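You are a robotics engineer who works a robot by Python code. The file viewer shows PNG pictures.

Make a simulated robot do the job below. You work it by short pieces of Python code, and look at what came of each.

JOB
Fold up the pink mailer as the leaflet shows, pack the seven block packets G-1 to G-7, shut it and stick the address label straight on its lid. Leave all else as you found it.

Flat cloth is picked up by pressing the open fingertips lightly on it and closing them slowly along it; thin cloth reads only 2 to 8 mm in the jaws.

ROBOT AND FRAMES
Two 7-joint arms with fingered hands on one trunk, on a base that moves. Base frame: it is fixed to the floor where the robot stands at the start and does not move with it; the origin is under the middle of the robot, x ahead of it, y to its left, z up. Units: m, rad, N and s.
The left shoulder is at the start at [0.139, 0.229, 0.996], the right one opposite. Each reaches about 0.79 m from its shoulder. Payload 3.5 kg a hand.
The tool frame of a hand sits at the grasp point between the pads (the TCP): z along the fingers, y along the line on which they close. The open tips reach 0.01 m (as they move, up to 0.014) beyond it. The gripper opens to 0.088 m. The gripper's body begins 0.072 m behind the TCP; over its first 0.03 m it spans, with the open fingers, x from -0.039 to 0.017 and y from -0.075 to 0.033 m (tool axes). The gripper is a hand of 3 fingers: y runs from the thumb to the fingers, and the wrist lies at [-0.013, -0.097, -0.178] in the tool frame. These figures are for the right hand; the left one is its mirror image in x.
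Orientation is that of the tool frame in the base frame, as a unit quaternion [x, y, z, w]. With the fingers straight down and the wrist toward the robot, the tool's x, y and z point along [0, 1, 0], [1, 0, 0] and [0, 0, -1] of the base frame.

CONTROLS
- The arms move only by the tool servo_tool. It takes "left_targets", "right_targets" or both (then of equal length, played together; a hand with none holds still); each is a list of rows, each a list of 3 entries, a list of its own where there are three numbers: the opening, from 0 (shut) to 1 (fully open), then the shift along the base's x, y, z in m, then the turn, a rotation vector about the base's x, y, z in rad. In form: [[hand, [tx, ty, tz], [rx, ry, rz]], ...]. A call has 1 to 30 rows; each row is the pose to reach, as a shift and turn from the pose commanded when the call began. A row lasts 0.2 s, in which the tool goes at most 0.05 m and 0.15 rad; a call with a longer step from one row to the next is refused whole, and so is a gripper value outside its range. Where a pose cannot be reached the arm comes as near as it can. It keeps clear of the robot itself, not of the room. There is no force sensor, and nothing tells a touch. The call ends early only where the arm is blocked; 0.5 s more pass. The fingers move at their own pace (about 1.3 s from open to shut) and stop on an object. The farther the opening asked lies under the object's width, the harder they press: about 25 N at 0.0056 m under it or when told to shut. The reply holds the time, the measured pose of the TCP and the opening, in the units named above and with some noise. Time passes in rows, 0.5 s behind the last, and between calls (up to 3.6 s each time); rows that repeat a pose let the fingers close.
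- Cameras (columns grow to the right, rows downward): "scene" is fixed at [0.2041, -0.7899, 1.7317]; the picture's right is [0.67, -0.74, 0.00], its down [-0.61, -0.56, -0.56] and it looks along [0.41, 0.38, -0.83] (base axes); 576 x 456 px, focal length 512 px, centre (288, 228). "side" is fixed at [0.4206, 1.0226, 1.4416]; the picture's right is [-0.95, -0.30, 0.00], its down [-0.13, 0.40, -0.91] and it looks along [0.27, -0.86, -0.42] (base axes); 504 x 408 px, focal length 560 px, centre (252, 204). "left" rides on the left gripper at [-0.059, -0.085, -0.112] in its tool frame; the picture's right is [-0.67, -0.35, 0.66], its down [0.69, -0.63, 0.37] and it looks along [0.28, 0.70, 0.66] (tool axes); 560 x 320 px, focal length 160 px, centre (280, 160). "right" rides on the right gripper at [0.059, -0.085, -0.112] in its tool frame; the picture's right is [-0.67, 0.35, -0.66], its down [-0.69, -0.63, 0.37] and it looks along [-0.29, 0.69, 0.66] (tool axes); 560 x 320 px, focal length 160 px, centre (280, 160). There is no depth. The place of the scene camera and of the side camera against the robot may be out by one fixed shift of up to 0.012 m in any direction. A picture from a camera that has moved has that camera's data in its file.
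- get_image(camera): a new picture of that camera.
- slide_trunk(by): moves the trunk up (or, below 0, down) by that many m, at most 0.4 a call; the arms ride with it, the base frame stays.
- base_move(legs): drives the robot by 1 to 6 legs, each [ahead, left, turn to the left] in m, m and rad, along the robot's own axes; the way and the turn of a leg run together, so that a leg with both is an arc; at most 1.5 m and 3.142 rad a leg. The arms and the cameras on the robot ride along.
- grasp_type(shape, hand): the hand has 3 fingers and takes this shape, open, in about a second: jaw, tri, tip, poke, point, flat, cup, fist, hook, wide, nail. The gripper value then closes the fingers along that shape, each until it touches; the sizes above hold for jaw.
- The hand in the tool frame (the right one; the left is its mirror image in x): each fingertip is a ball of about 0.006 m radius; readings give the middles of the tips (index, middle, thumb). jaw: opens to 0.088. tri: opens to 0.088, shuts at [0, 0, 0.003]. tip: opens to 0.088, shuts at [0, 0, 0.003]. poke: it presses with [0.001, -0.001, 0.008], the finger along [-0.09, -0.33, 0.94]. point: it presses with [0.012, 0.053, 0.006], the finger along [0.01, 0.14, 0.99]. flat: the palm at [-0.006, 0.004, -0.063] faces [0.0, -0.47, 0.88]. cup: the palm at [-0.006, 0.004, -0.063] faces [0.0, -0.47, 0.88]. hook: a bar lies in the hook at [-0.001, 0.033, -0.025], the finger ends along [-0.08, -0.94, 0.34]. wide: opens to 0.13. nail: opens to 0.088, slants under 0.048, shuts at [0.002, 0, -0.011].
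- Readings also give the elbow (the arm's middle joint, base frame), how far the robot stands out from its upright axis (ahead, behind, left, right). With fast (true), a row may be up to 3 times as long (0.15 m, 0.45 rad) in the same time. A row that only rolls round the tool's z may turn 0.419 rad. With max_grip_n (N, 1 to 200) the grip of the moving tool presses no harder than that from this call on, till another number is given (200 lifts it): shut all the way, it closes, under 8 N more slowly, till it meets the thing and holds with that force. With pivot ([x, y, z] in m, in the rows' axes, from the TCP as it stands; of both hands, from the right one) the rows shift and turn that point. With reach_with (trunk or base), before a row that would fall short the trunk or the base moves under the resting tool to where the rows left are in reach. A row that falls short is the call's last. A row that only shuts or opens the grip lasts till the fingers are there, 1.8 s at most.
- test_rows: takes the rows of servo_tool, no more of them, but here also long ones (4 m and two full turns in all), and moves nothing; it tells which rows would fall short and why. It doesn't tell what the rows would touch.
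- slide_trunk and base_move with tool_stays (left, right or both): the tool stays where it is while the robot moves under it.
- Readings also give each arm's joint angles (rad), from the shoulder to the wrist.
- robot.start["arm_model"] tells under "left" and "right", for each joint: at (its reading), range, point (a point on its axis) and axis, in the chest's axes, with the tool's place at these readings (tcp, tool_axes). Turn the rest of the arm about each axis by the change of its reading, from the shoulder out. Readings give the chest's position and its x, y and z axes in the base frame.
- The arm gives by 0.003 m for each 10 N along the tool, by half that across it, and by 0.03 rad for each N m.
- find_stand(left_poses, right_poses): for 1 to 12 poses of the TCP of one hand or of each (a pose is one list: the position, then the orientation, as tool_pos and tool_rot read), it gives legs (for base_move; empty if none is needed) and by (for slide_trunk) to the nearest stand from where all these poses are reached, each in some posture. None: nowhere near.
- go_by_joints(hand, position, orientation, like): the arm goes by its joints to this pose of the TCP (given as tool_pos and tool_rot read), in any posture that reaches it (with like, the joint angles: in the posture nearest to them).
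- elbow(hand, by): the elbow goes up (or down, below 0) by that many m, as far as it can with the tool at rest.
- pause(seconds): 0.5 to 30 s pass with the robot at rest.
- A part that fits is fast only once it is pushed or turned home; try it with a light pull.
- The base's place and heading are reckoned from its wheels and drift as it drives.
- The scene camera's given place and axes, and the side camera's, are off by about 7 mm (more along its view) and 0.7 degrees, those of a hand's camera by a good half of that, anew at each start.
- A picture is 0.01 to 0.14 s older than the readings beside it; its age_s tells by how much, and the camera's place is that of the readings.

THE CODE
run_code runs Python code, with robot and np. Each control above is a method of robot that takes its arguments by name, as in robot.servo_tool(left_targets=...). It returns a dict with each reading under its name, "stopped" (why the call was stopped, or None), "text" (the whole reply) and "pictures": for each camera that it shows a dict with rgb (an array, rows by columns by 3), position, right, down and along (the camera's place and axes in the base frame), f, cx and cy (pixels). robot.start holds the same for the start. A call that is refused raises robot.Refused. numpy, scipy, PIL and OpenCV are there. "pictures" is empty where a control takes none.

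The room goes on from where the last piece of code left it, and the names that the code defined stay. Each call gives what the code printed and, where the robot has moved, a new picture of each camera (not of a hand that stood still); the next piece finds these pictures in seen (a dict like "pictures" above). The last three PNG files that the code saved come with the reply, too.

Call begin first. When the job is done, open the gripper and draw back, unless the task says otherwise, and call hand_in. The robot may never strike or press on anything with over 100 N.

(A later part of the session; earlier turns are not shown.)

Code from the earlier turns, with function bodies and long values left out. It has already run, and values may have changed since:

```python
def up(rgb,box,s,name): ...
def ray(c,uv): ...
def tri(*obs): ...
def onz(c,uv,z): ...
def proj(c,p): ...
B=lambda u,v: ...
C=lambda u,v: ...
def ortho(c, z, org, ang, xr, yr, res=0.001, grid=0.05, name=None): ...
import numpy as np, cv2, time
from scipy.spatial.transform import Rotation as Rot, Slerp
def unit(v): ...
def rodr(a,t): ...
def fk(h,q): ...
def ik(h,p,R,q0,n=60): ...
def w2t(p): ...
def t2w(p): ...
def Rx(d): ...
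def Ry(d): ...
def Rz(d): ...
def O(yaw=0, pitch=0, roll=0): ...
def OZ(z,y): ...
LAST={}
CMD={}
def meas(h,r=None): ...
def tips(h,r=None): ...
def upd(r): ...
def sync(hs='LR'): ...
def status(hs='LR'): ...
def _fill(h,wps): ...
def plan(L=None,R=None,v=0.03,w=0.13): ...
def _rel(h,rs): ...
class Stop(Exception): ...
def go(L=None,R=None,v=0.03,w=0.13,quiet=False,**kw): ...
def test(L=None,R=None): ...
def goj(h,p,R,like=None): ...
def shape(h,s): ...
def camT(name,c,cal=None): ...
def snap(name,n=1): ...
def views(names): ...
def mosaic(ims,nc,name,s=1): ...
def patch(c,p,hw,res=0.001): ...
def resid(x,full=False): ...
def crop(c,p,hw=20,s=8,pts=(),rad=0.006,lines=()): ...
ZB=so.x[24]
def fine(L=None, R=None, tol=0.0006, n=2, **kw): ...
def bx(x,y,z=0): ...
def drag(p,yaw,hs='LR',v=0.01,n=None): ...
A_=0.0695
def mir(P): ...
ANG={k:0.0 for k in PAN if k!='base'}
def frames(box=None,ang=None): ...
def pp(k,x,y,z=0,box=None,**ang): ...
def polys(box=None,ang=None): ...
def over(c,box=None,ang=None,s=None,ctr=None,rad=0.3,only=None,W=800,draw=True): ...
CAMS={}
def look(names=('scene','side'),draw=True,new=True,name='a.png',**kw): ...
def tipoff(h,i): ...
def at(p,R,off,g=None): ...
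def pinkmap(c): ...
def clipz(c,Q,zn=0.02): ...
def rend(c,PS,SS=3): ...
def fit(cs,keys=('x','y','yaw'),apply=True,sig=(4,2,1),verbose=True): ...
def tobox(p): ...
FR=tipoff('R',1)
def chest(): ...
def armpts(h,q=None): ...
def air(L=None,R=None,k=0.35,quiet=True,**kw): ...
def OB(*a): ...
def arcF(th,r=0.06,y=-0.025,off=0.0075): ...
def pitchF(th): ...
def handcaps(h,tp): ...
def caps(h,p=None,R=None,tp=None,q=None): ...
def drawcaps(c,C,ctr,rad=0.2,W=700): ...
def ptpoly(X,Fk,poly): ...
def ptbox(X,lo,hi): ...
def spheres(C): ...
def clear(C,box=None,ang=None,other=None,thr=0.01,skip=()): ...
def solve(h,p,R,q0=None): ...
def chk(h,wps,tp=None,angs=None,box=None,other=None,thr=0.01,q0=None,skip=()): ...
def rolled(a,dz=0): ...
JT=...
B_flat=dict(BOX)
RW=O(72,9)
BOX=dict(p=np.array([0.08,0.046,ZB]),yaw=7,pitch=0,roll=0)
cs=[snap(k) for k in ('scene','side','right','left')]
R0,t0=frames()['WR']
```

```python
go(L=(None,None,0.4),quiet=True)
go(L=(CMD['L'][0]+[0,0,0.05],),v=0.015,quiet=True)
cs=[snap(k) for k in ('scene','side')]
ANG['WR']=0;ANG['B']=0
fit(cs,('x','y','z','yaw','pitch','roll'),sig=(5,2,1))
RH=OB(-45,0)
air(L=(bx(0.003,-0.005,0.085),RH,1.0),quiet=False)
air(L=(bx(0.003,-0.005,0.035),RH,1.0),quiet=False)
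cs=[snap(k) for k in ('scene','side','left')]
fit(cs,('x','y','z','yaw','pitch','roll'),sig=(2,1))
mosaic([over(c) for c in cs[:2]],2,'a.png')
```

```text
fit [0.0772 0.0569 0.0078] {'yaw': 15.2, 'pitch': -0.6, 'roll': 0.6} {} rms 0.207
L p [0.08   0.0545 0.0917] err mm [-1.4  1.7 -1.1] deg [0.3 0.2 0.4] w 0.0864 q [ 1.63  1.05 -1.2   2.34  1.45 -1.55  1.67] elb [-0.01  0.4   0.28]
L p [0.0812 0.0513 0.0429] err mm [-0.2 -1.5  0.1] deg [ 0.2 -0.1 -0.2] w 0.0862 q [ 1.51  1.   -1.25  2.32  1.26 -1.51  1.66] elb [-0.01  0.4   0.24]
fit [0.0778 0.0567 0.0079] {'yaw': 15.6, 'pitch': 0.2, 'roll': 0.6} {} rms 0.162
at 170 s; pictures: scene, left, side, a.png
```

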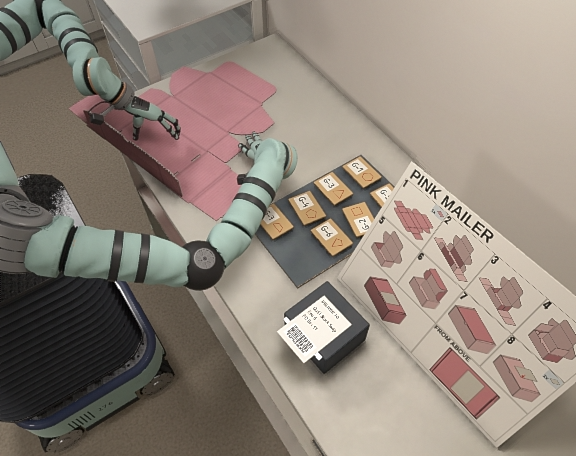

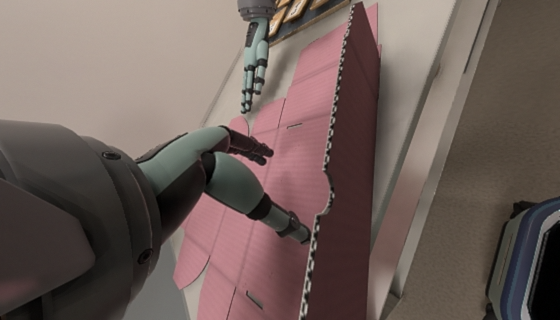

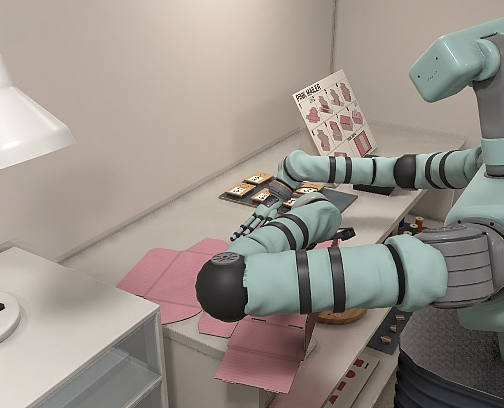

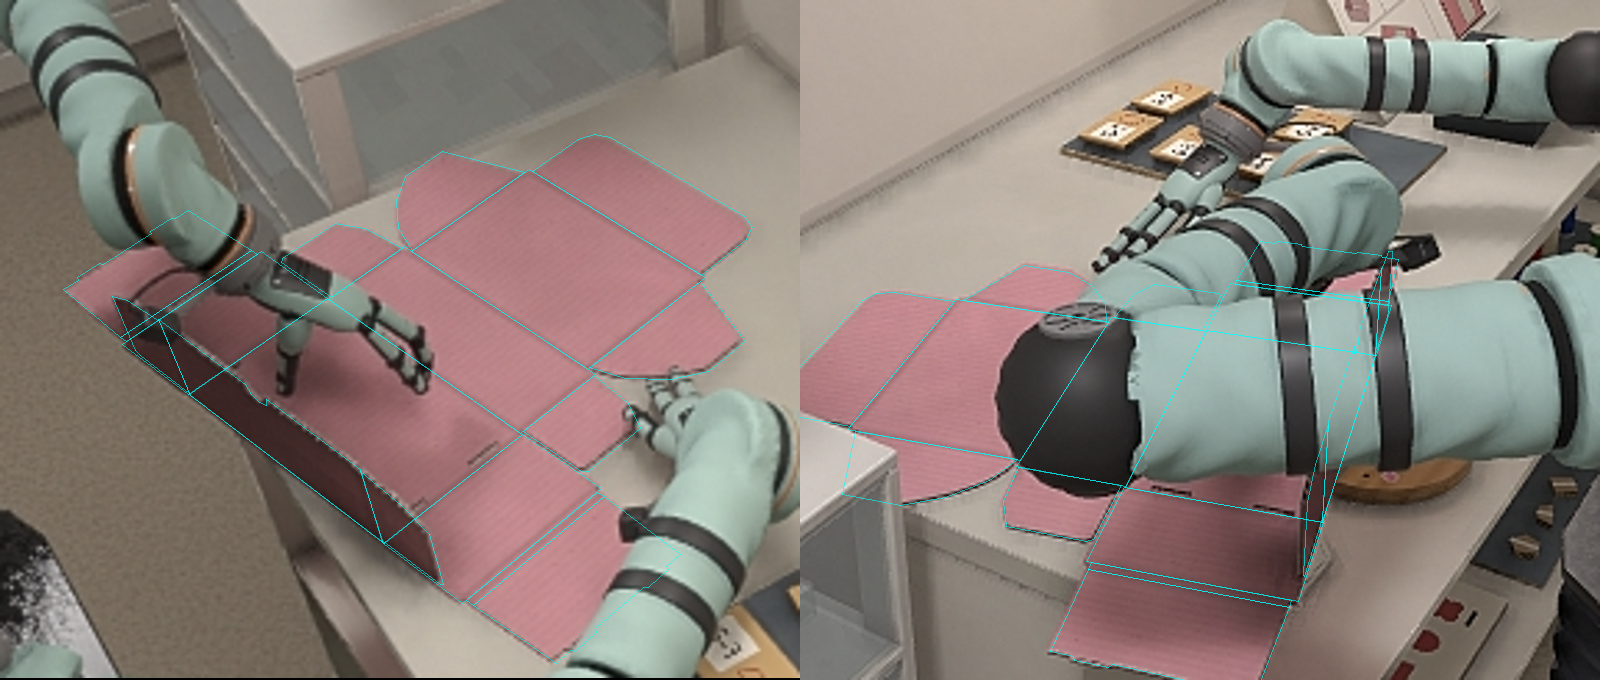

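```python
air(R=at([0.27,-0.20,0.10],O(75,9),FR))
air(R=at([0.30,-0.17,0.17],O(80,15),FR))
BOX['pitch']=0;BOX['roll']=0;BOX['p'][2]=ZB
air(L=(bx(-0.01,-0.02,0.12),OB(-30,0),0.45))
fit([snap(k) for k in ('scene','side','left')],('x','y','yaw','F'),sig=(2,1))
pL=bx(-A_-0.0008,-0.085,0.060);RLp=OB(-8,0)
chk('L',[(pL+[0,0,0.05],RLp),(pL,RLp)],JT['L'])
test(L=[(pL+[0,0,0.05],RLp),(pL,RLp)]);
```

```text
fit [0.0782 0.0583 0.0063] {'yaw': 15.3, 'pitch': 0.0, 'roll': 0.0} {'F': 91.7} rms 0.158
0  [ 2.1  0.5 -1.5  2.2  1.9 -2.1  2.9] 
1  [ 2.   0.5 -1.6  2.1  1.8 -2.   2.9] 
every row is in reach
left fingertips at the last pose, as now bent (base frame): [[0.603, -0.028, 0.84], [0.607, -0.014, 0.84], [0.552, -0.016, 0.84]]
at 174 s; pictures: scene, right, left, side
```

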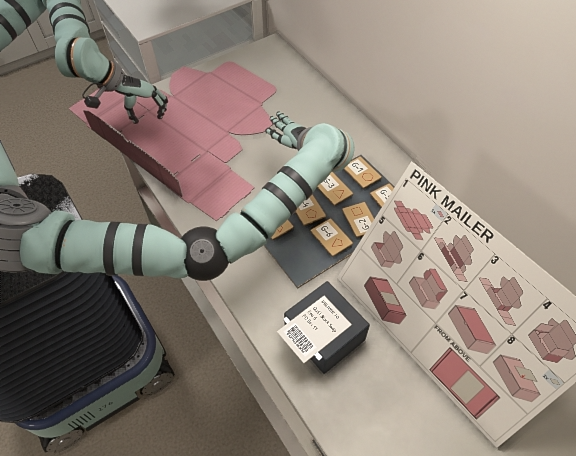

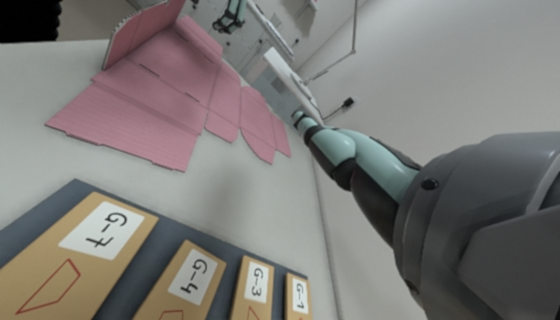

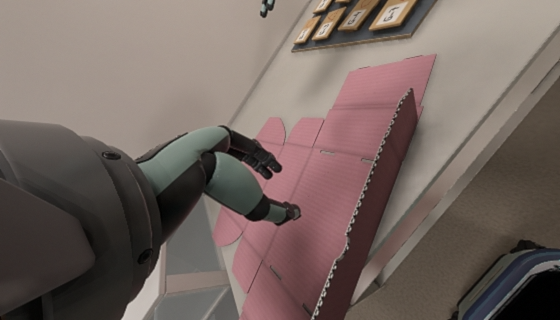

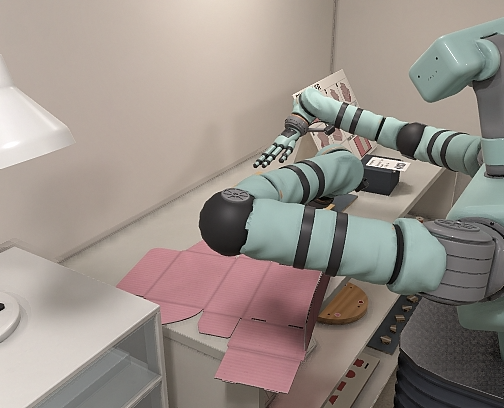

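```python
ANG['F']=90.3
RLp=OB(-4,0)
air(L=(pL+[0,0,0.05],RLp,0.45));air(L=(pL,RLp,0.45),v=0.012)
go(L=(None,None,0.0),max_grip_n=20,quiet=True)
go(L=(CMD['L'][0]+[0,0,0.004],),quiet=True)
drag((0.092,0.042),-1,hs='L',v=0.004)
BOX['yaw']=3
fit([snap('scene'),snap('side')],('x','y','yaw'),sig=(8,4,2,1));
```

```text
L p [ 0.0203 -0.0413  0.0722] err mm [-0.   0.8  1.5] deg [0.1 0.1 0.2] w 0.0 q [ 2.    0.54 -1.52  2.25  1.68 -1.97  2.75] elb [0.04 0.23 0.33]
fit [0.0745 0.0524 0.0063] {'yaw': 9.6, 'pitch': 0.0, 'roll': 0.0} {} rms 0.197
at 182 s; pictures: scene, left, side
```

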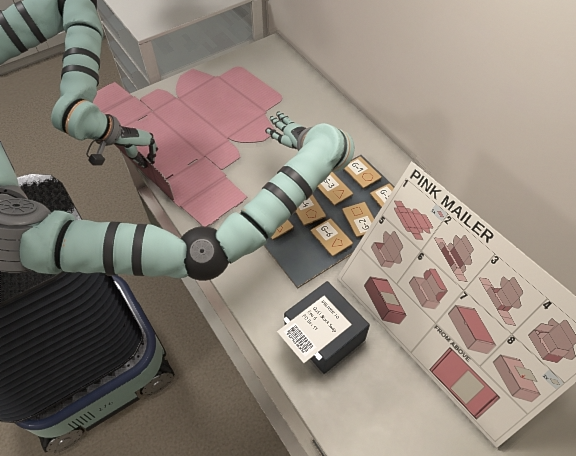

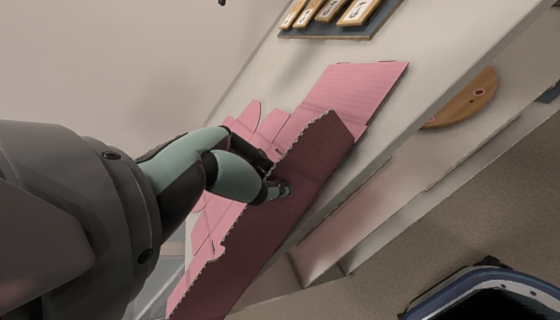

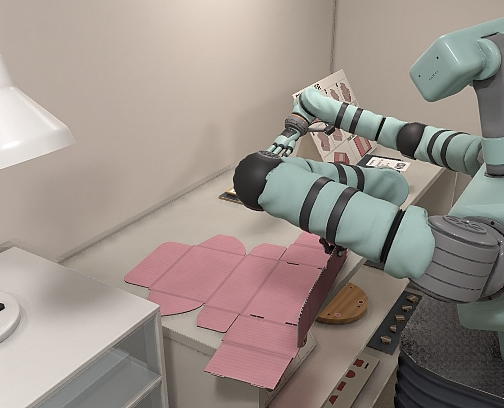

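```python
for i in range(3):
    e=-1-BOX['yaw']
    if abs(e)<1.5: break
    c=CMD['L'][0].copy()
    go(L=(c,Rz(e)@CMD['L'][1]),w=0.04,quiet=True)
    BOX['p']=c+Rz(e*0.8)@(BOX['p']-c);BOX['yaw']+=e*0.8
    fit([snap('scene'),snap('side')],('x','y','yaw'),sig=(6,3,1))
status('L');print(LAST['left_fingertips'],tobox(tips('L')))
```

```text
fit [0.0931 0.038  0.0063] {'yaw': -3.0, 'pitch': 0.0, 'roll': 0.0} {} rms 0.16
fit [0.0926 0.0387 0.0063] {'yaw': -3.3, 'pitch': 0.0, 'roll': 0.0} {} rms 0.157
fit [0.0936 0.0394 0.0063] {'yaw': -3.5, 'pitch': 0.0, 'roll': 0.0} {} rms 0.156
L p [ 0.0198 -0.0406  0.0711] err mm [-0.5  1.5  0.4] deg [ 0.2  0.3 -0. ] w 0.0 q [ 1.96  0.58 -1.47  2.28  1.61 -1.94  2.61] elb [0.04 0.25 0.32]
[[-0.0047, 0.005, 0.0028], [0.0101, 0.0028, 0.0026], [0.0006, -0.0061, 0.002]] [[-0.0645 -0.0897  0.062 ]
 [-0.0647 -0.0747  0.0622]
 [-0.0748 -0.0829  0.0629]]
at 185 s; pictures: scene, left, side
```

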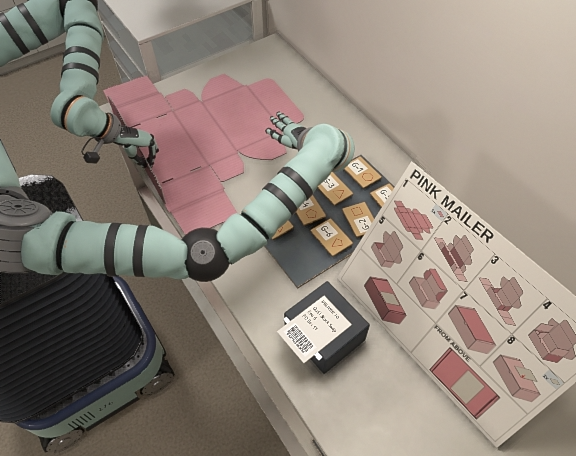

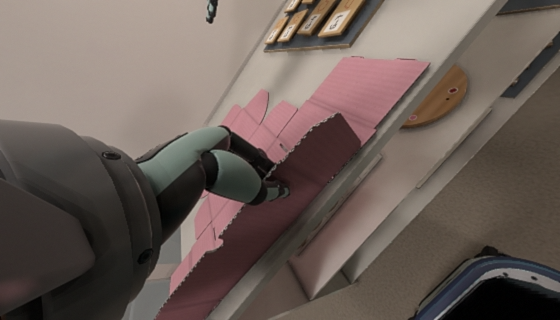

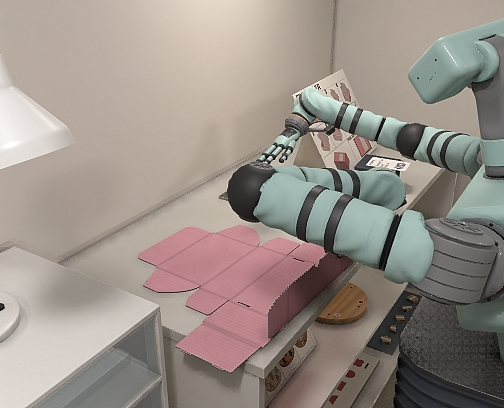

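```python
B_flat=dict(BOX);pL=CMD['L'][0].copy();RLp=CMD['L'][1].copy()
def tilted(a):
    c=B_flat['p']+Rz(B_flat['yaw'])@np.array([0.254,0.175,0]);ax=Rz(B_flat['yaw'])@unit([-0.106,0.09,0])
    D=rodr(ax,np.radians(a));b=dict(B_flat);b['p']=c+D@(B_flat['p']-c)
    b['yaw'],b['pitch'],b['roll']=Rot.from_matrix(D@Rz(B_flat['yaw'])).as_euler('ZYX',degrees=True)
    return (c+D@(pL-c),D@RLp),b
w,b=tilted(15);print(w[0],b)
print('R now',clear(caps('R',q=LAST['right_joint angles']),b,thr=0.04))
qL=chk('L',[w],box=b)
test(L=[tilted(a)[0] for a in (5,10,15)])
go(L=[tilted(a)[0] for a in np.arange(1.5,15.1,1.5)])
BOX=dict(b)
cs=[snap(k) for k in ('scene','side')]
fit(cs,('x','y','z','yaw','pitch','roll'),sig=(6,3,1))
print(polys()['WR'],pp('lid',0.22,-0.07))
mosaic([over(c) for c in cs[:2]],2,'a.png')
```

```text
[ 0.0415 -0.0201  0.1739] {'p': array([0.1006, 0.0467, 0.0834]), 'yaw': np.float64(-4.453164618553249), 'pitch': np.float64(9.64340576635366), 'roll': np.float64(-11.544215938291192)}
R now 
0  [ 1.9  0.9 -1.2  2.2  1.9 -1.7  2.2] F/tip2 -3
every row is in reach
left fingertips at the last pose, as now bent (base frame): [[0.595, -0.007, 0.947], [0.6, 0.007, 0.944], [0.588, 0.002, 0.949]]
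L p [ 0.0411 -0.0184  0.1735] err mm [-0.4  1.7 -0.4] deg [ 0.1 -0.   0.2] w 0.0 q [ 1.93  0.88 -1.15  2.24  1.87 -1.73  2.25] elb [0.02 0.33 0.34]
fit [0.1024 0.0442 0.0874] {'yaw': -6.6, 'pitch': 10.3, 'roll': -12.4} {} rms 0.102
[[ 0.2445 -0.0724  0.0816]
 [ 0.2521 -0.1018  0.0859]
 [ 0.2716 -0.1306  0.0877]
 [ 0.2958 -0.1501  0.0867]
 [ 0.3378 -0.1549  0.079 ]
 [ 0.3696 -0.0868  0.0588]] [ 0.3123 -0.0488  0.0629]
at 187 s; pictures: scene, left, side, a.png
```

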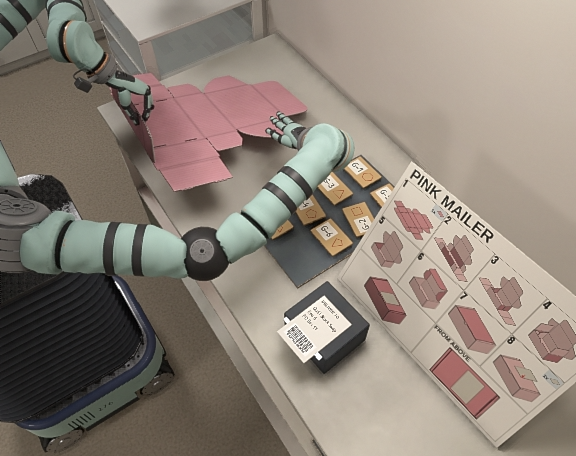

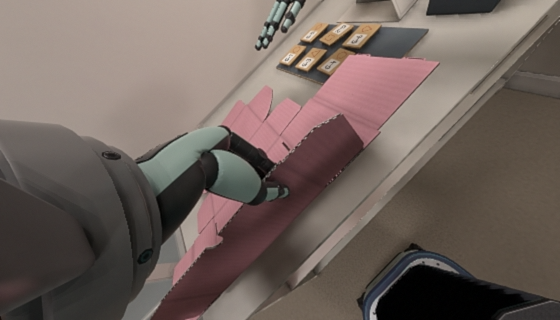

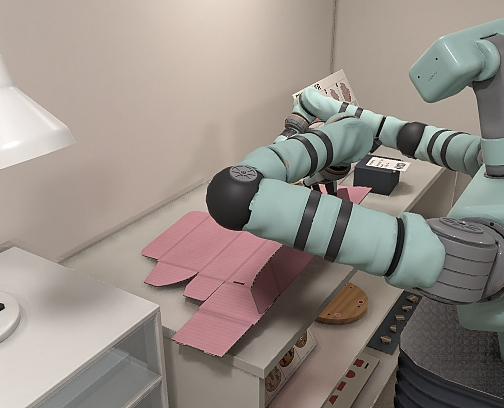

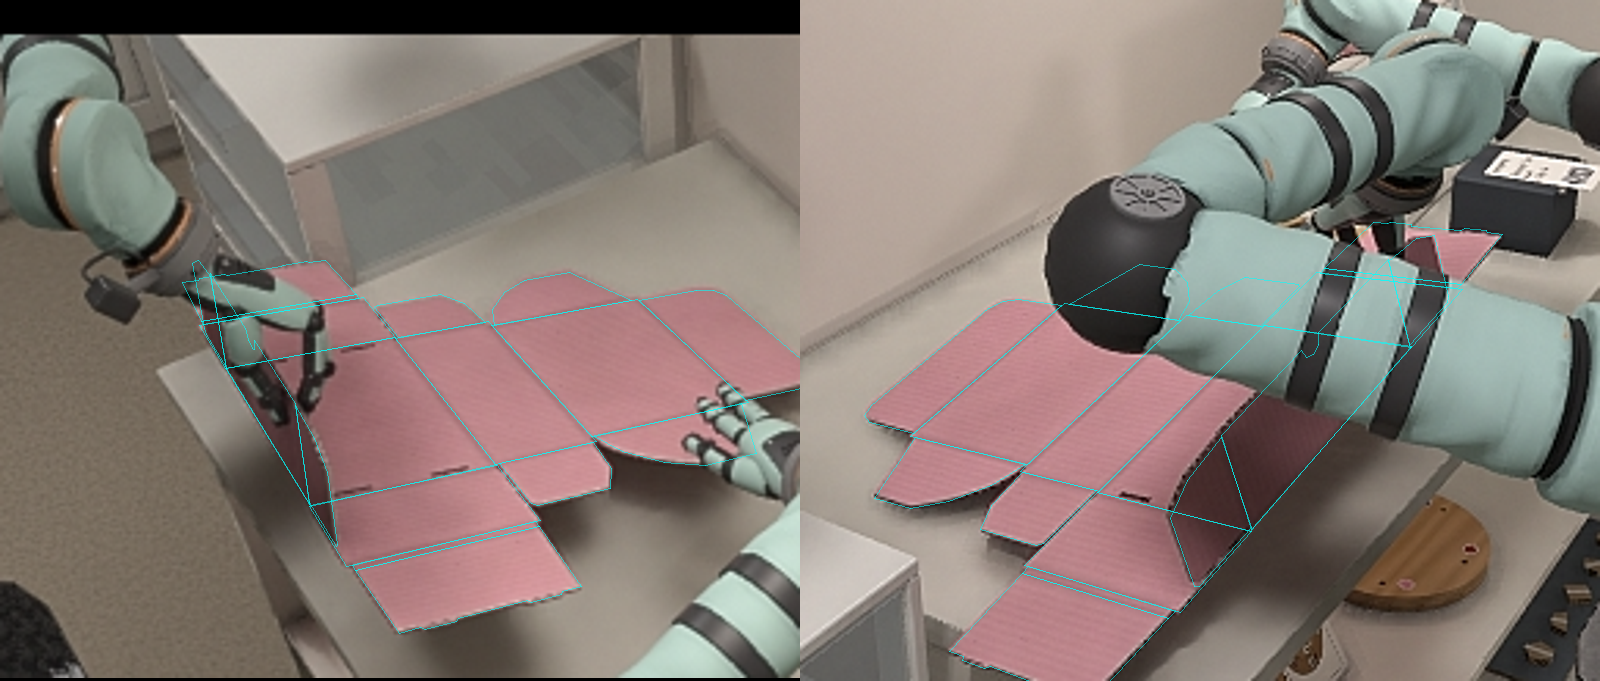

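```python
OL=caps('L',q=LAST['left_joint angles'])
RW=O(76,16)
W=[at([0.285,-0.19,0.15],RW,FR),at([0.275,-0.19,0.10],RW,FR),at([0.27,-0.18,0.058],RW,FR),at([0.285,-0.11,0.05],RW,FR),at([0.30,-0.04,0.045],RW,FR)]
qR=chk('R',W,other=OL,thr=0.03)
b=dict(B_flat);b['pitch']=-9;b['p']=B_flat['p']+[0,0,0.011]
print(clear(caps('R',W[-1][0],W[-1][1],q=qR),b,thr=0.03))
test(R=W);
```

```text
0  [ 1.2  1.1 -0.6  1.2  2.5 -1.6 -0.6] 
1  [ 1.1  1.  -0.5  1.2  2.5 -1.5 -0.7] 
2  [ 1.   1.  -0.5  1.2  2.4 -1.4 -0.8] mat/thb 28
3  [ 1.1  0.9 -0.6  1.2  2.3 -1.3 -0.7] WR/tip0 13
4  [ 1.2  0.7 -0.7  1.2  2.2 -1.2 -0.7] B/tip2 19, lid/f0 -7, eBR/tip2 22, IR/fore 16, WR/palm -9
B/tip2 12, lid/tip1 -7, eBR/thb 14, WR/thb -2
every row is in reach
right fingertips at the last pose, as now bent (base frame): [[0.816, -0.084, 0.823], [0.837, -0.085, 0.821], [0.777, -0.106, 0.832]]
at 187 s; pictures: scene, side
```

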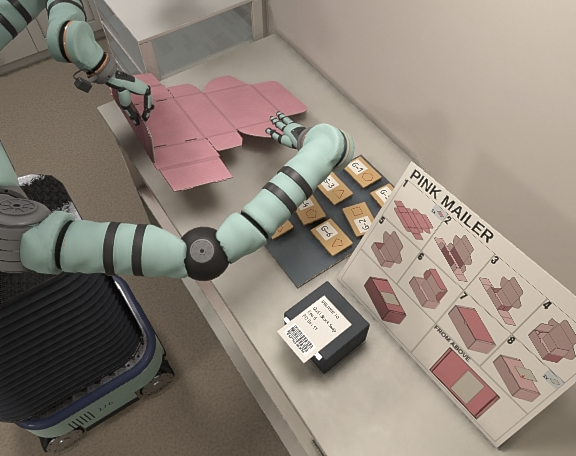

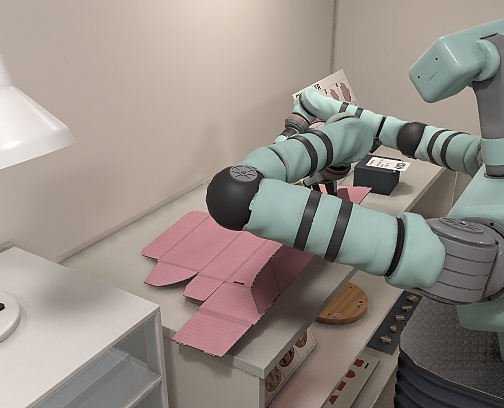

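```python
W=[at([0.285,-0.19,0.15],RW,FR),at([0.275,-0.19,0.10],RW,FR),at([0.27,-0.18,0.056],RW,FR),at([0.285,-0.11,0.043],RW,FR),at([0.30,-0.04,0.033],RW,FR)]
qR=chk('R',W[2:],other=OL,thr=0.03)
air(R=W[:2]);air(R=W[2],quiet=False)
go(R=W[3:],v=0.015)
fit([snap(k) for k in ('scene','side')],('x','y','z','yaw','pitch','roll'),sig=(3,1))
go(L=[tilted(a)[0] for a in np.arange(13.5,-0.1,-1.5)])
BOX=dict(B_flat);BOX['pitch']=-8;BOX['p']=BOX['p']+[0,0,0.01]
cs=[snap(k) for k in ('scene','side')]
fit(cs,('x','y','z','yaw','pitch','roll'),sig=(6,3,1))
R0,t0=frames()['lid'];print((tips('R')-t0)@R0)
mosaic([over(c) for c in cs[:2]],2,'a.png')
```

```text
0  [ 1.   1.  -0.6  1.2  2.4 -1.4 -0.8] mat/thb 26
1  [ 1.1  0.9 -0.6  1.2  2.3 -1.3 -0.7] WR/f0 17
2  [ 1.2  0.7 -0.7  1.1  2.1 -1.2 -0.7] B/f0 28, lid/f0 4, eBR/palm 28, IR/fore 14, WR/palm 1, table/tip1 21
R p [ 0.2404 -0.2546  0.0158] err mm [-1.4  1.9 -0.1] deg [0.5 0.1 0.1] w 0.0001 q [ 1.02  1.   -0.52  1.24  2.39 -1.44 -0.77] elb [-0.07 -0.45  0.15]
R p [ 0.2718 -0.118  -0.0074] err mm [ 0.  -1.5 -0.3] deg [ 0.1 -0.2  0.2] w 0.0001 q [ 1.17  0.73 -0.67  1.18  2.13 -1.23 -0.68] elb [-0.02 -0.37  0.13]
fit [0.1026 0.0441 0.0881] {'yaw': -7.5, 'pitch': 10.3, 'roll': -12.5} {} rms 0.104
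L p [ 0.021  -0.0398  0.0709] err mm [0.6 2.3 0.2] deg [-0.1  0.  -0. ] w 0.0 q [ 1.94  0.58 -1.48  2.28  1.6  -1.94  2.6 ] elb [0.04 0.25 0.32]
fit [0.1021 0.0357 0.0312] {'yaw': -4.9, 'pitch': -13.8, 'roll': -1.3} {} rms 0.156
[[ 0.1786 -0.0656 -0.0404]
 [ 0.1978 -0.0595 -0.049 ]
 [ 0.1529 -0.0997 -0.0272]]
at 195 s; pictures: scene, right, left, side, a.png
```

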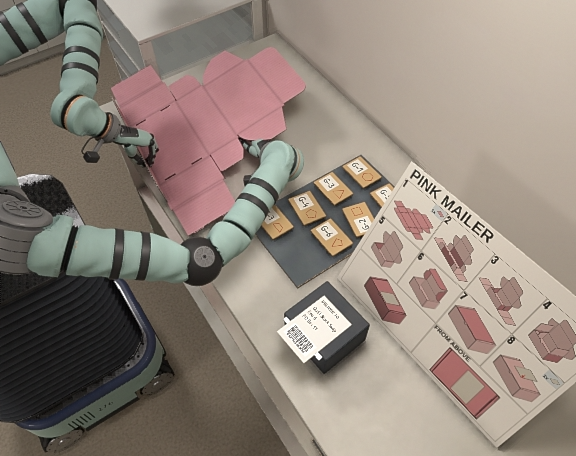

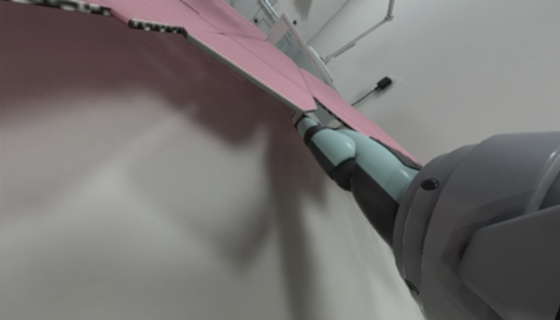

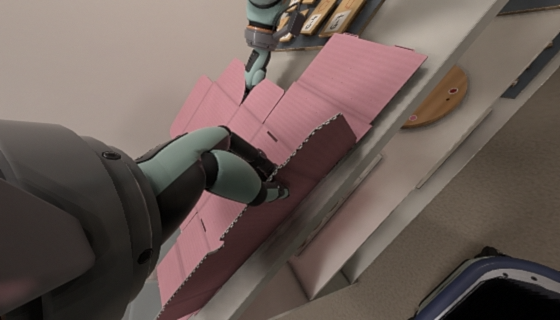

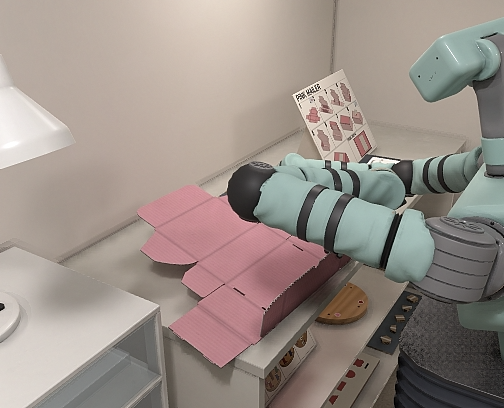

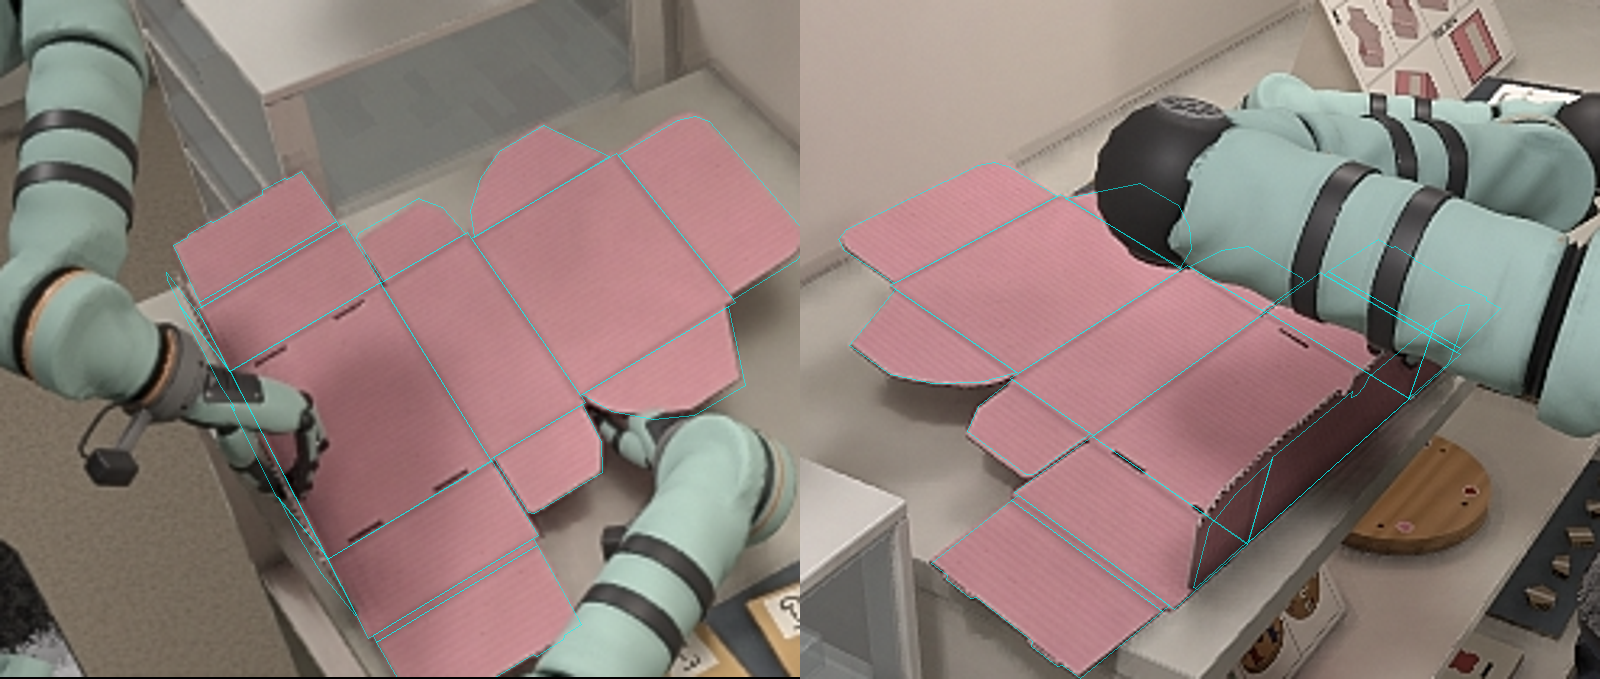

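```python
RW=O(76,27);w=at([0.30,-0.04,0.08],RW,FR)
chk('R',[w],thr=0.03,skip=('lid','WR','B','eBR'))
go(R=w,v=0.008,w=0.04)
go(L=(None,None,0.2),quiet=True)
go(L=(None,None,0.45),quiet=True)
cs=[snap(k) for k in ('scene','side')]
fit(cs,('x','y','z','yaw','pitch','roll'),sig=(6,3,1))
R0,t0=frames()['lid'];print((tips('R')-t0)@R0)
mosaic([over(c) for c in cs[:2]],2,'a.png')
```

```text
0  [ 1.1  0.7 -0.6  1.2  2.2 -1.2 -0.8] 
R p [ 0.2731 -0.1083  0.0245] err mm [-0.9 -0.6 -0.7] deg [-0.   0.   0.1] w 0.0001 q [ 1.12  0.72 -0.56  1.19  2.24 -1.21 -0.77] elb [-0.02 -0.38  0.13]
fit [0.1006 0.036  0.039 ] {'yaw': -5.9, 'pitch': -19.5, 'roll': -1.9} {} rms 0.142
[[ 0.1878 -0.0617 -0.0245]
 [ 0.2065 -0.0546 -0.0333]
 [ 0.1616 -0.0969 -0.0159]]
at 199 s; pictures: scene, right, left, side, a.png
```

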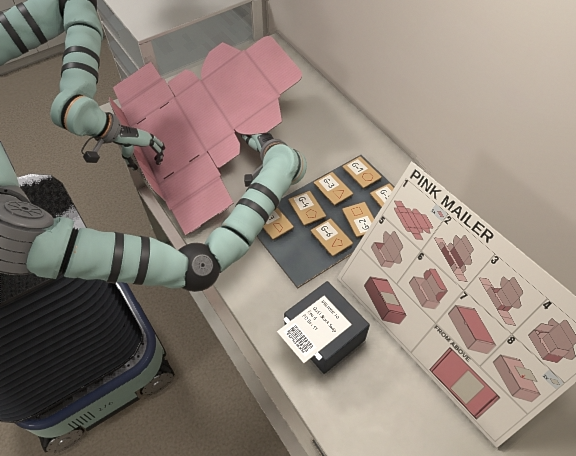

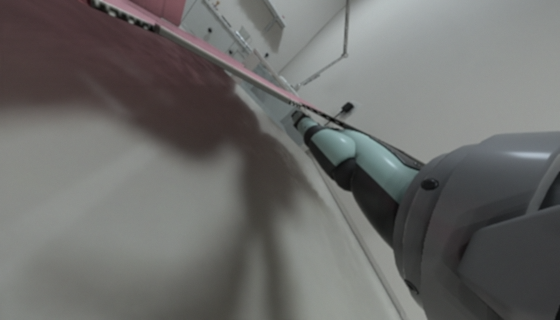

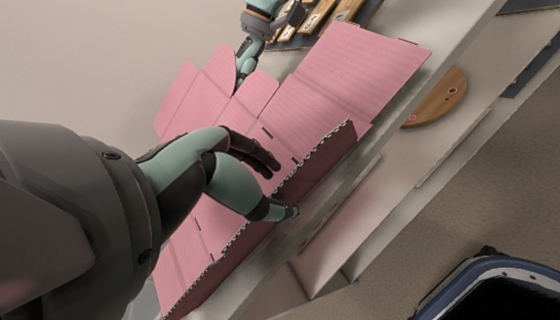

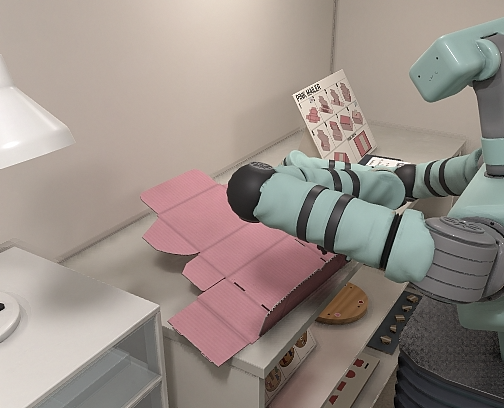

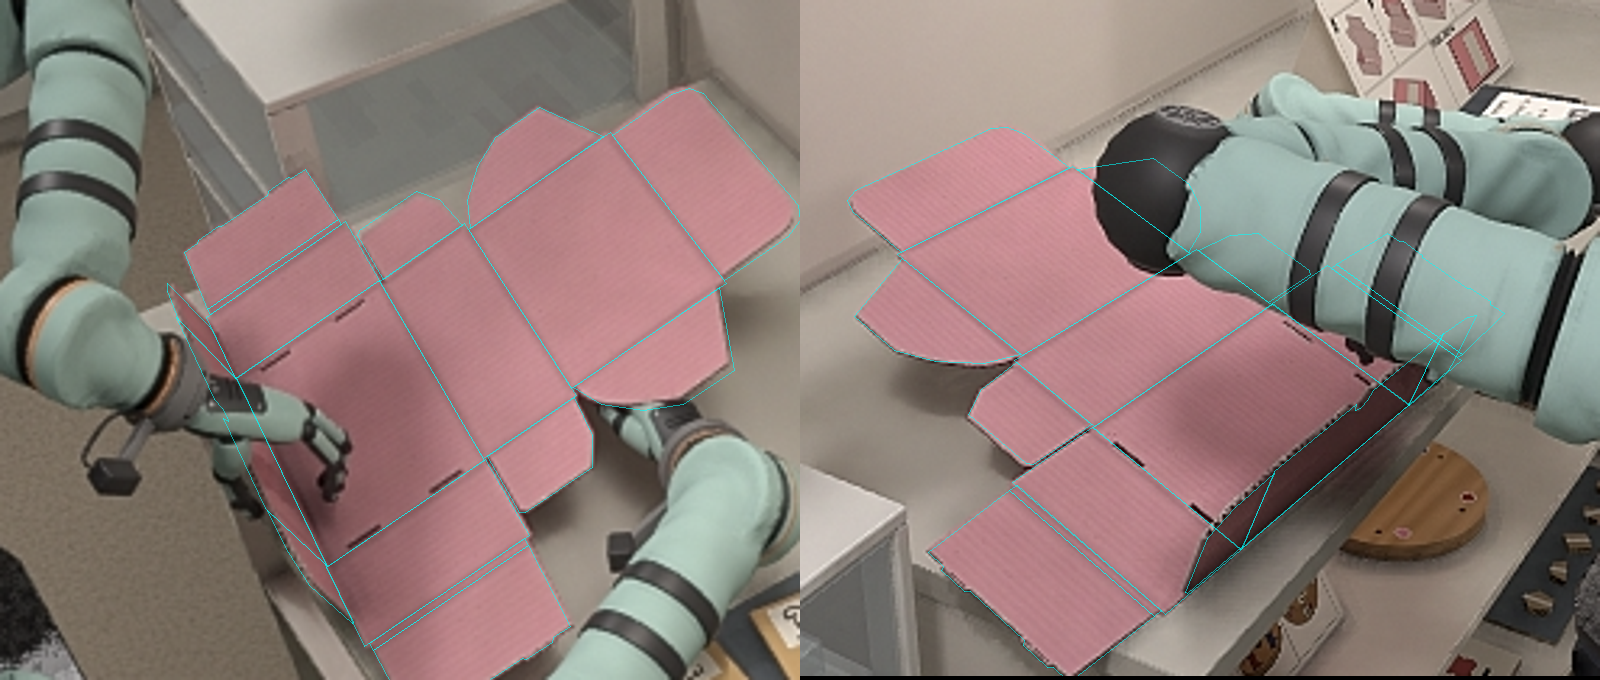

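```python
go(L=(CMD['L'][0]+[-0.008,0,0.005],None,0.65),quiet=True)
go(L=(CMD['L'][0]+[-0.012,0,0.045],),v=0.015,quiet=True)
BT=dict(BOX)
BOX=dict(p=np.array([0.104,0.036,ZB]),yaw=-5.9,pitch=0,roll=0)
RH=OB(-45,0)
W=[(bx(-0.015,-0.03,0.125),OB(-25,0),1.0),(bx(-0.005,-0.01,0.105),RH,1.0),(bx(0.0,-0.01,0.065),RH,1.0)]
JO={'L':[[-0.005,0.049,0.002],[0.0095,0.05,0.003],[0,-0.05,0.001]],'R':[[0.005,0.049,0.002],[-0.0095,0.05,0.003],[0,-0.05,0.001]]}
chk('L',W,JO['L'],box=BT,thr=0.02)
air(L=W[:2]);air(L=W[2],quiet=False)
go(L=(bx(0.0,-0.01,0.007),RH),v=0.008)
print(tobox(tips('L')))
ANG['B']=25
cs=[snap(k) for k in ('scene','side','left')]
fit(cs[:2],('x','y','yaw','B','lid'),sig=(6,3,1))
fit(cs,('x','y','z','pitch','roll','yaw','B','lid','WR'),sig=(2,1),apply=False)
R0,t0=frames()['lid'];print((tips('R')-t0)@R0)
mosaic([over(c) for c in cs[:2]],2,'a.png')
```

```text
0  [ 1.7  0.9 -1.1  2.2  1.6 -1.7  1.7] 
1  [ 1.5  1.  -1.   2.2  1.6 -1.4  1.1] 
2  [ 1.4  0.9 -1.   2.1  1.5 -1.4  1. ] base/tip1 5, B/tip1 14
L p [0.1012 0.0253 0.071 ] err mm [-1.8 -0.8 -0.3] deg [-0.2  0.2  0.1] w 0.0828 q [ 1.44  0.95 -1.03  2.16  1.48 -1.37  1.05] elb [-0.01  0.39  0.22]
L p [0.1022 0.0266 0.0165] err mm [-0.8  0.6  3.2] deg [-0.3 -0.5  0. ] w 0.0821 q [ 1.31  0.9  -1.08  2.13  1.29 -1.3   1.  ] elb [-0.01  0.4   0.18]
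[[ 0.0316 -0.0478  0.008 ]
 [ 0.041  -0.0385  0.0072]
 [-0.0376  0.026   0.0094]]
fit [0.1008 0.0399 0.0063] {'yaw': -7.9, 'pitch': 0.0, 'roll': 0.0} {'B': 43.4, 'lid': 1.3} rms 0.187
fit [0.0998 0.0405 0.0077] {'yaw': -7.6, 'pitch': 0.4, 'roll': 0.3} {'B': 42.6, 'lid': 2.1, 'WR': 1.7} rms 0.173
[[ 0.205  -0.059  -0.0278]
 [ 0.218  -0.0515 -0.0437]
 [ 0.1896 -0.0934 -0.0123]]
at 207 s; pictures: scene, left, side, a.png
```

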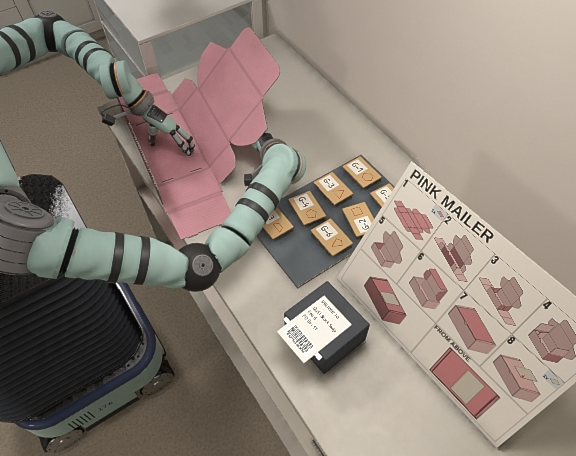

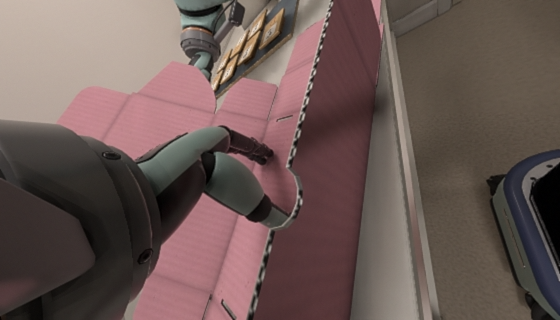

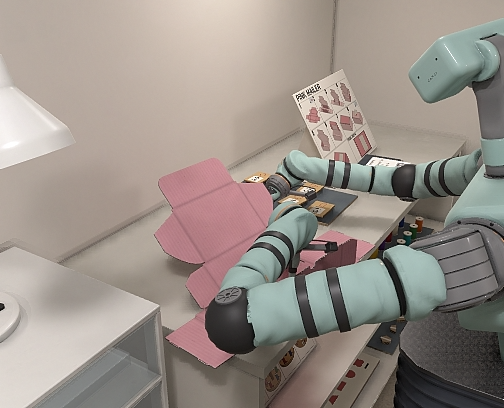

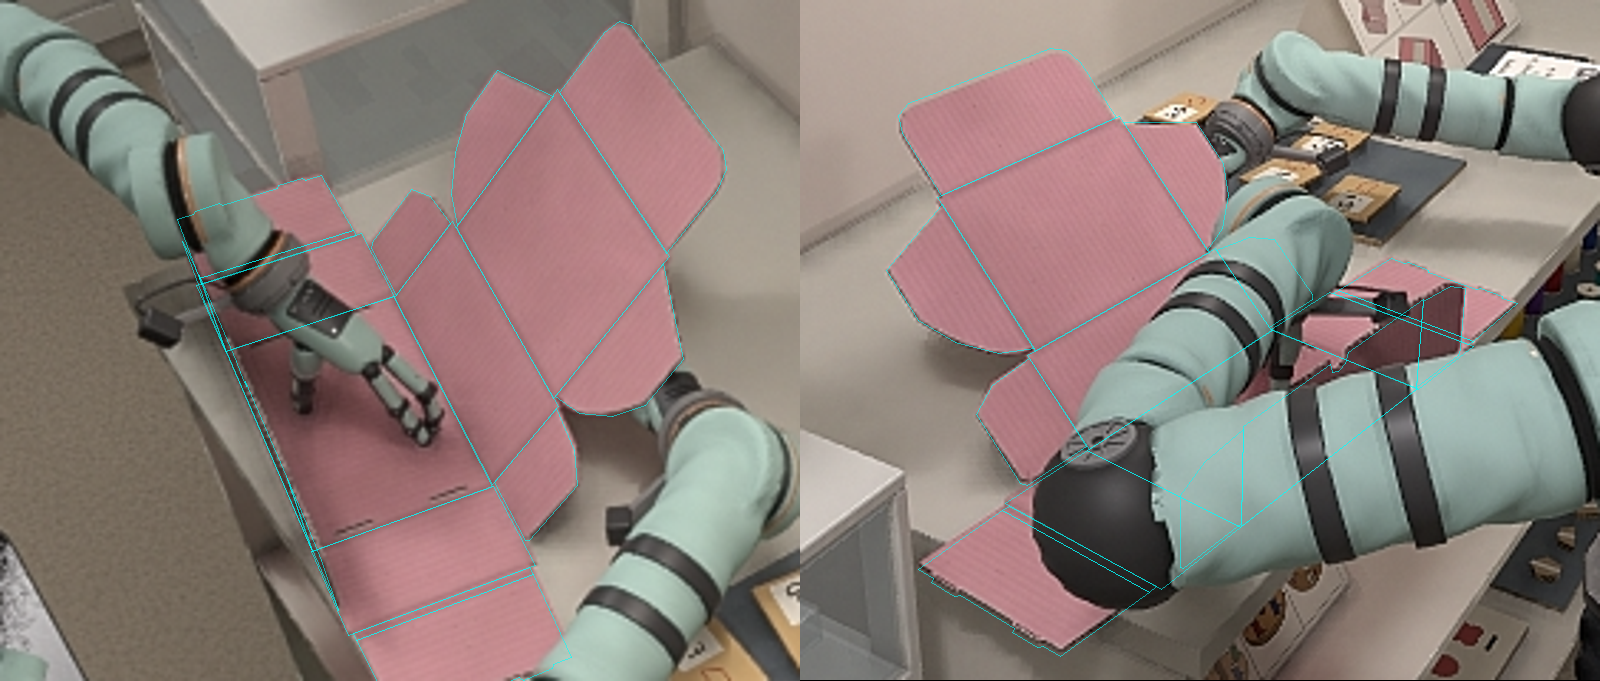

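```python
ANG['lid']=1
OL=caps('L',q=LAST['left_joint angles'])
for t in (90,100,105,110,115): print(t,clear(OL,ang={'B':t},thr=0.02,skip=('base','table')))
def rigid(h,k,a0,a1,pose=None):
    R0,t0=frames(None,a0)[k];R1,t1=frames(None,a1)[k];p,R=pose or CMD[h][:2]
    return (t1+R1@(R0.T@(p-t0)),R1@R0.T@R)
TS=list(range(48,104,5))
W=[rigid('R','B',{'B':43},{'B':t}) for t in TS]
chk('R',W[::2]+[W[-1]],angs=[{'B':t} for t in TS[::2]+[TS[-1]]],other=OL,thr=0.02)
test(R=W);
```

```text
90 B/f1 16
100 B/f1 7, lid/palm 16
105 B/f1 3, lid/palm 9
110 B/f1 -2, lid/palm 1, tuck/wrist 8
115 B/f1 -7, lid/wrist -12, tuck/wrist -11, WL/fore 6
0  [ 1.1  0.7 -0.5  1.3  2.2 -1.2 -0.8] lid/f0 3, WR/palm -5
1  [ 1.   0.8 -0.5  1.4  2.1 -1.  -0.9] lid/f0 3, WR/palm -5
2  [ 1.   0.8 -0.5  1.6  1.9 -0.9 -0.9] lid/f0 3, WR/palm -5
3  [ 0.9  0.8 -0.4  1.8  1.8 -0.8 -0.9] lid/f0 3, WR/palm -5
4  [ 0.8  0.9 -0.4  1.9  1.6 -0.7 -1. ] lid/f0 3, WR/palm -5
5  [ 0.8  0.9 -0.4  2.   1.5 -0.7 -1. ] lid/f0 3, WR/palm -5
6  [ 0.7  0.8 -0.4  2.1  1.4 -0.6 -1.1] lid/f0 3, WR/palm -5
every row is in reach
right fingertips at the last pose, as now bent (base frame): [[0.702, -0.038, 0.922], [0.715, -0.035, 0.939], [0.677, -0.065, 0.903]]
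at 207 s; pictures: scene, side
```

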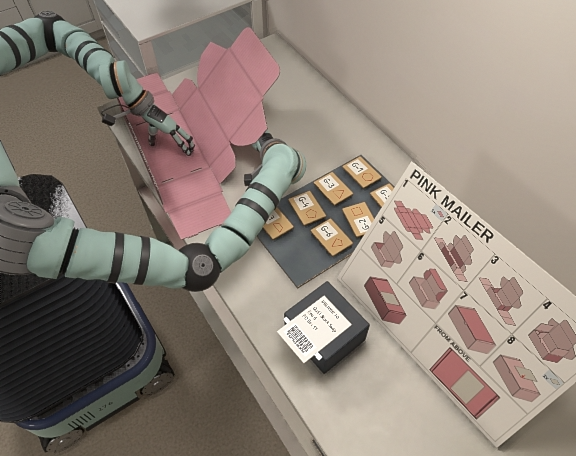

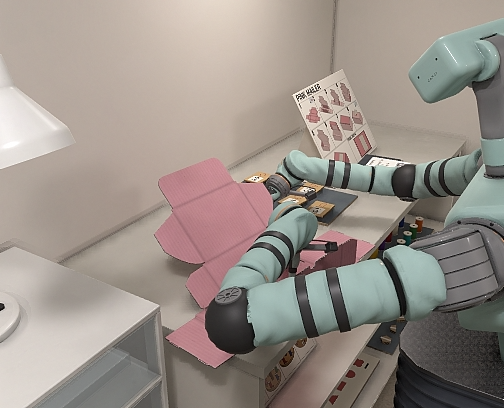

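```python
P43=[CMD['R'][0].copy(),CMD['R'][1].copy()]
def backpose(t): return rigid('R','B',{'B':43},{'B':t},P43)
go(R=[backpose(t) for t in range(48,99,5)])
ANG['B']=98
cs=[snap(k) for k in ('scene','side')]
fit(cs[:2],('x','y','yaw','B','lid'),sig=(6,3,1),apply=False)
ims=[over(c) for c in cs[:2]]
go(R=[backpose(t) for t in range(90,39,-5)])
ANG['B']=55
cs=[snap(k) for k in ('scene','side')]
fit(cs[:2],('x','y','yaw','B','lid'),sig=(6,3,1))
mosaic(ims+[over(c) for c in cs[:2]],2,'a.png',0.85)
```

```text
R p [ 0.2053 -0.099   0.1181] err mm [-1.7 -0.6  0.8] deg [-0.1 -0.2 -0.4] w 0.0001 q [ 0.75  0.86 -0.37  2.04  1.45 -0.68 -1.01] elb [-0.11 -0.44  0.09]
fit [0.1025 0.0373 0.0063] {'yaw': -8.1, 'pitch': 0.0, 'roll': 0.0} {'B': 101.3, 'lid': 0.4} rms 0.185
R p [ 0.2754 -0.109   0.0186] err mm [ 0.6 -1.3 -0.1] deg [ 0.  -0.2  0. ] w 0.0001 q [ 1.15  0.71 -0.59  1.13  2.29 -1.23 -0.77] elb [-0.02 -0.37  0.13]
fit [0.1011 0.0402 0.0063] {'yaw': -8.2, 'pitch': 0.0, 'roll': 0.0} {'B': 58.1, 'lid': -2.2} rms 0.187
at 213 s; pictures: scene, right, side, a.png
```

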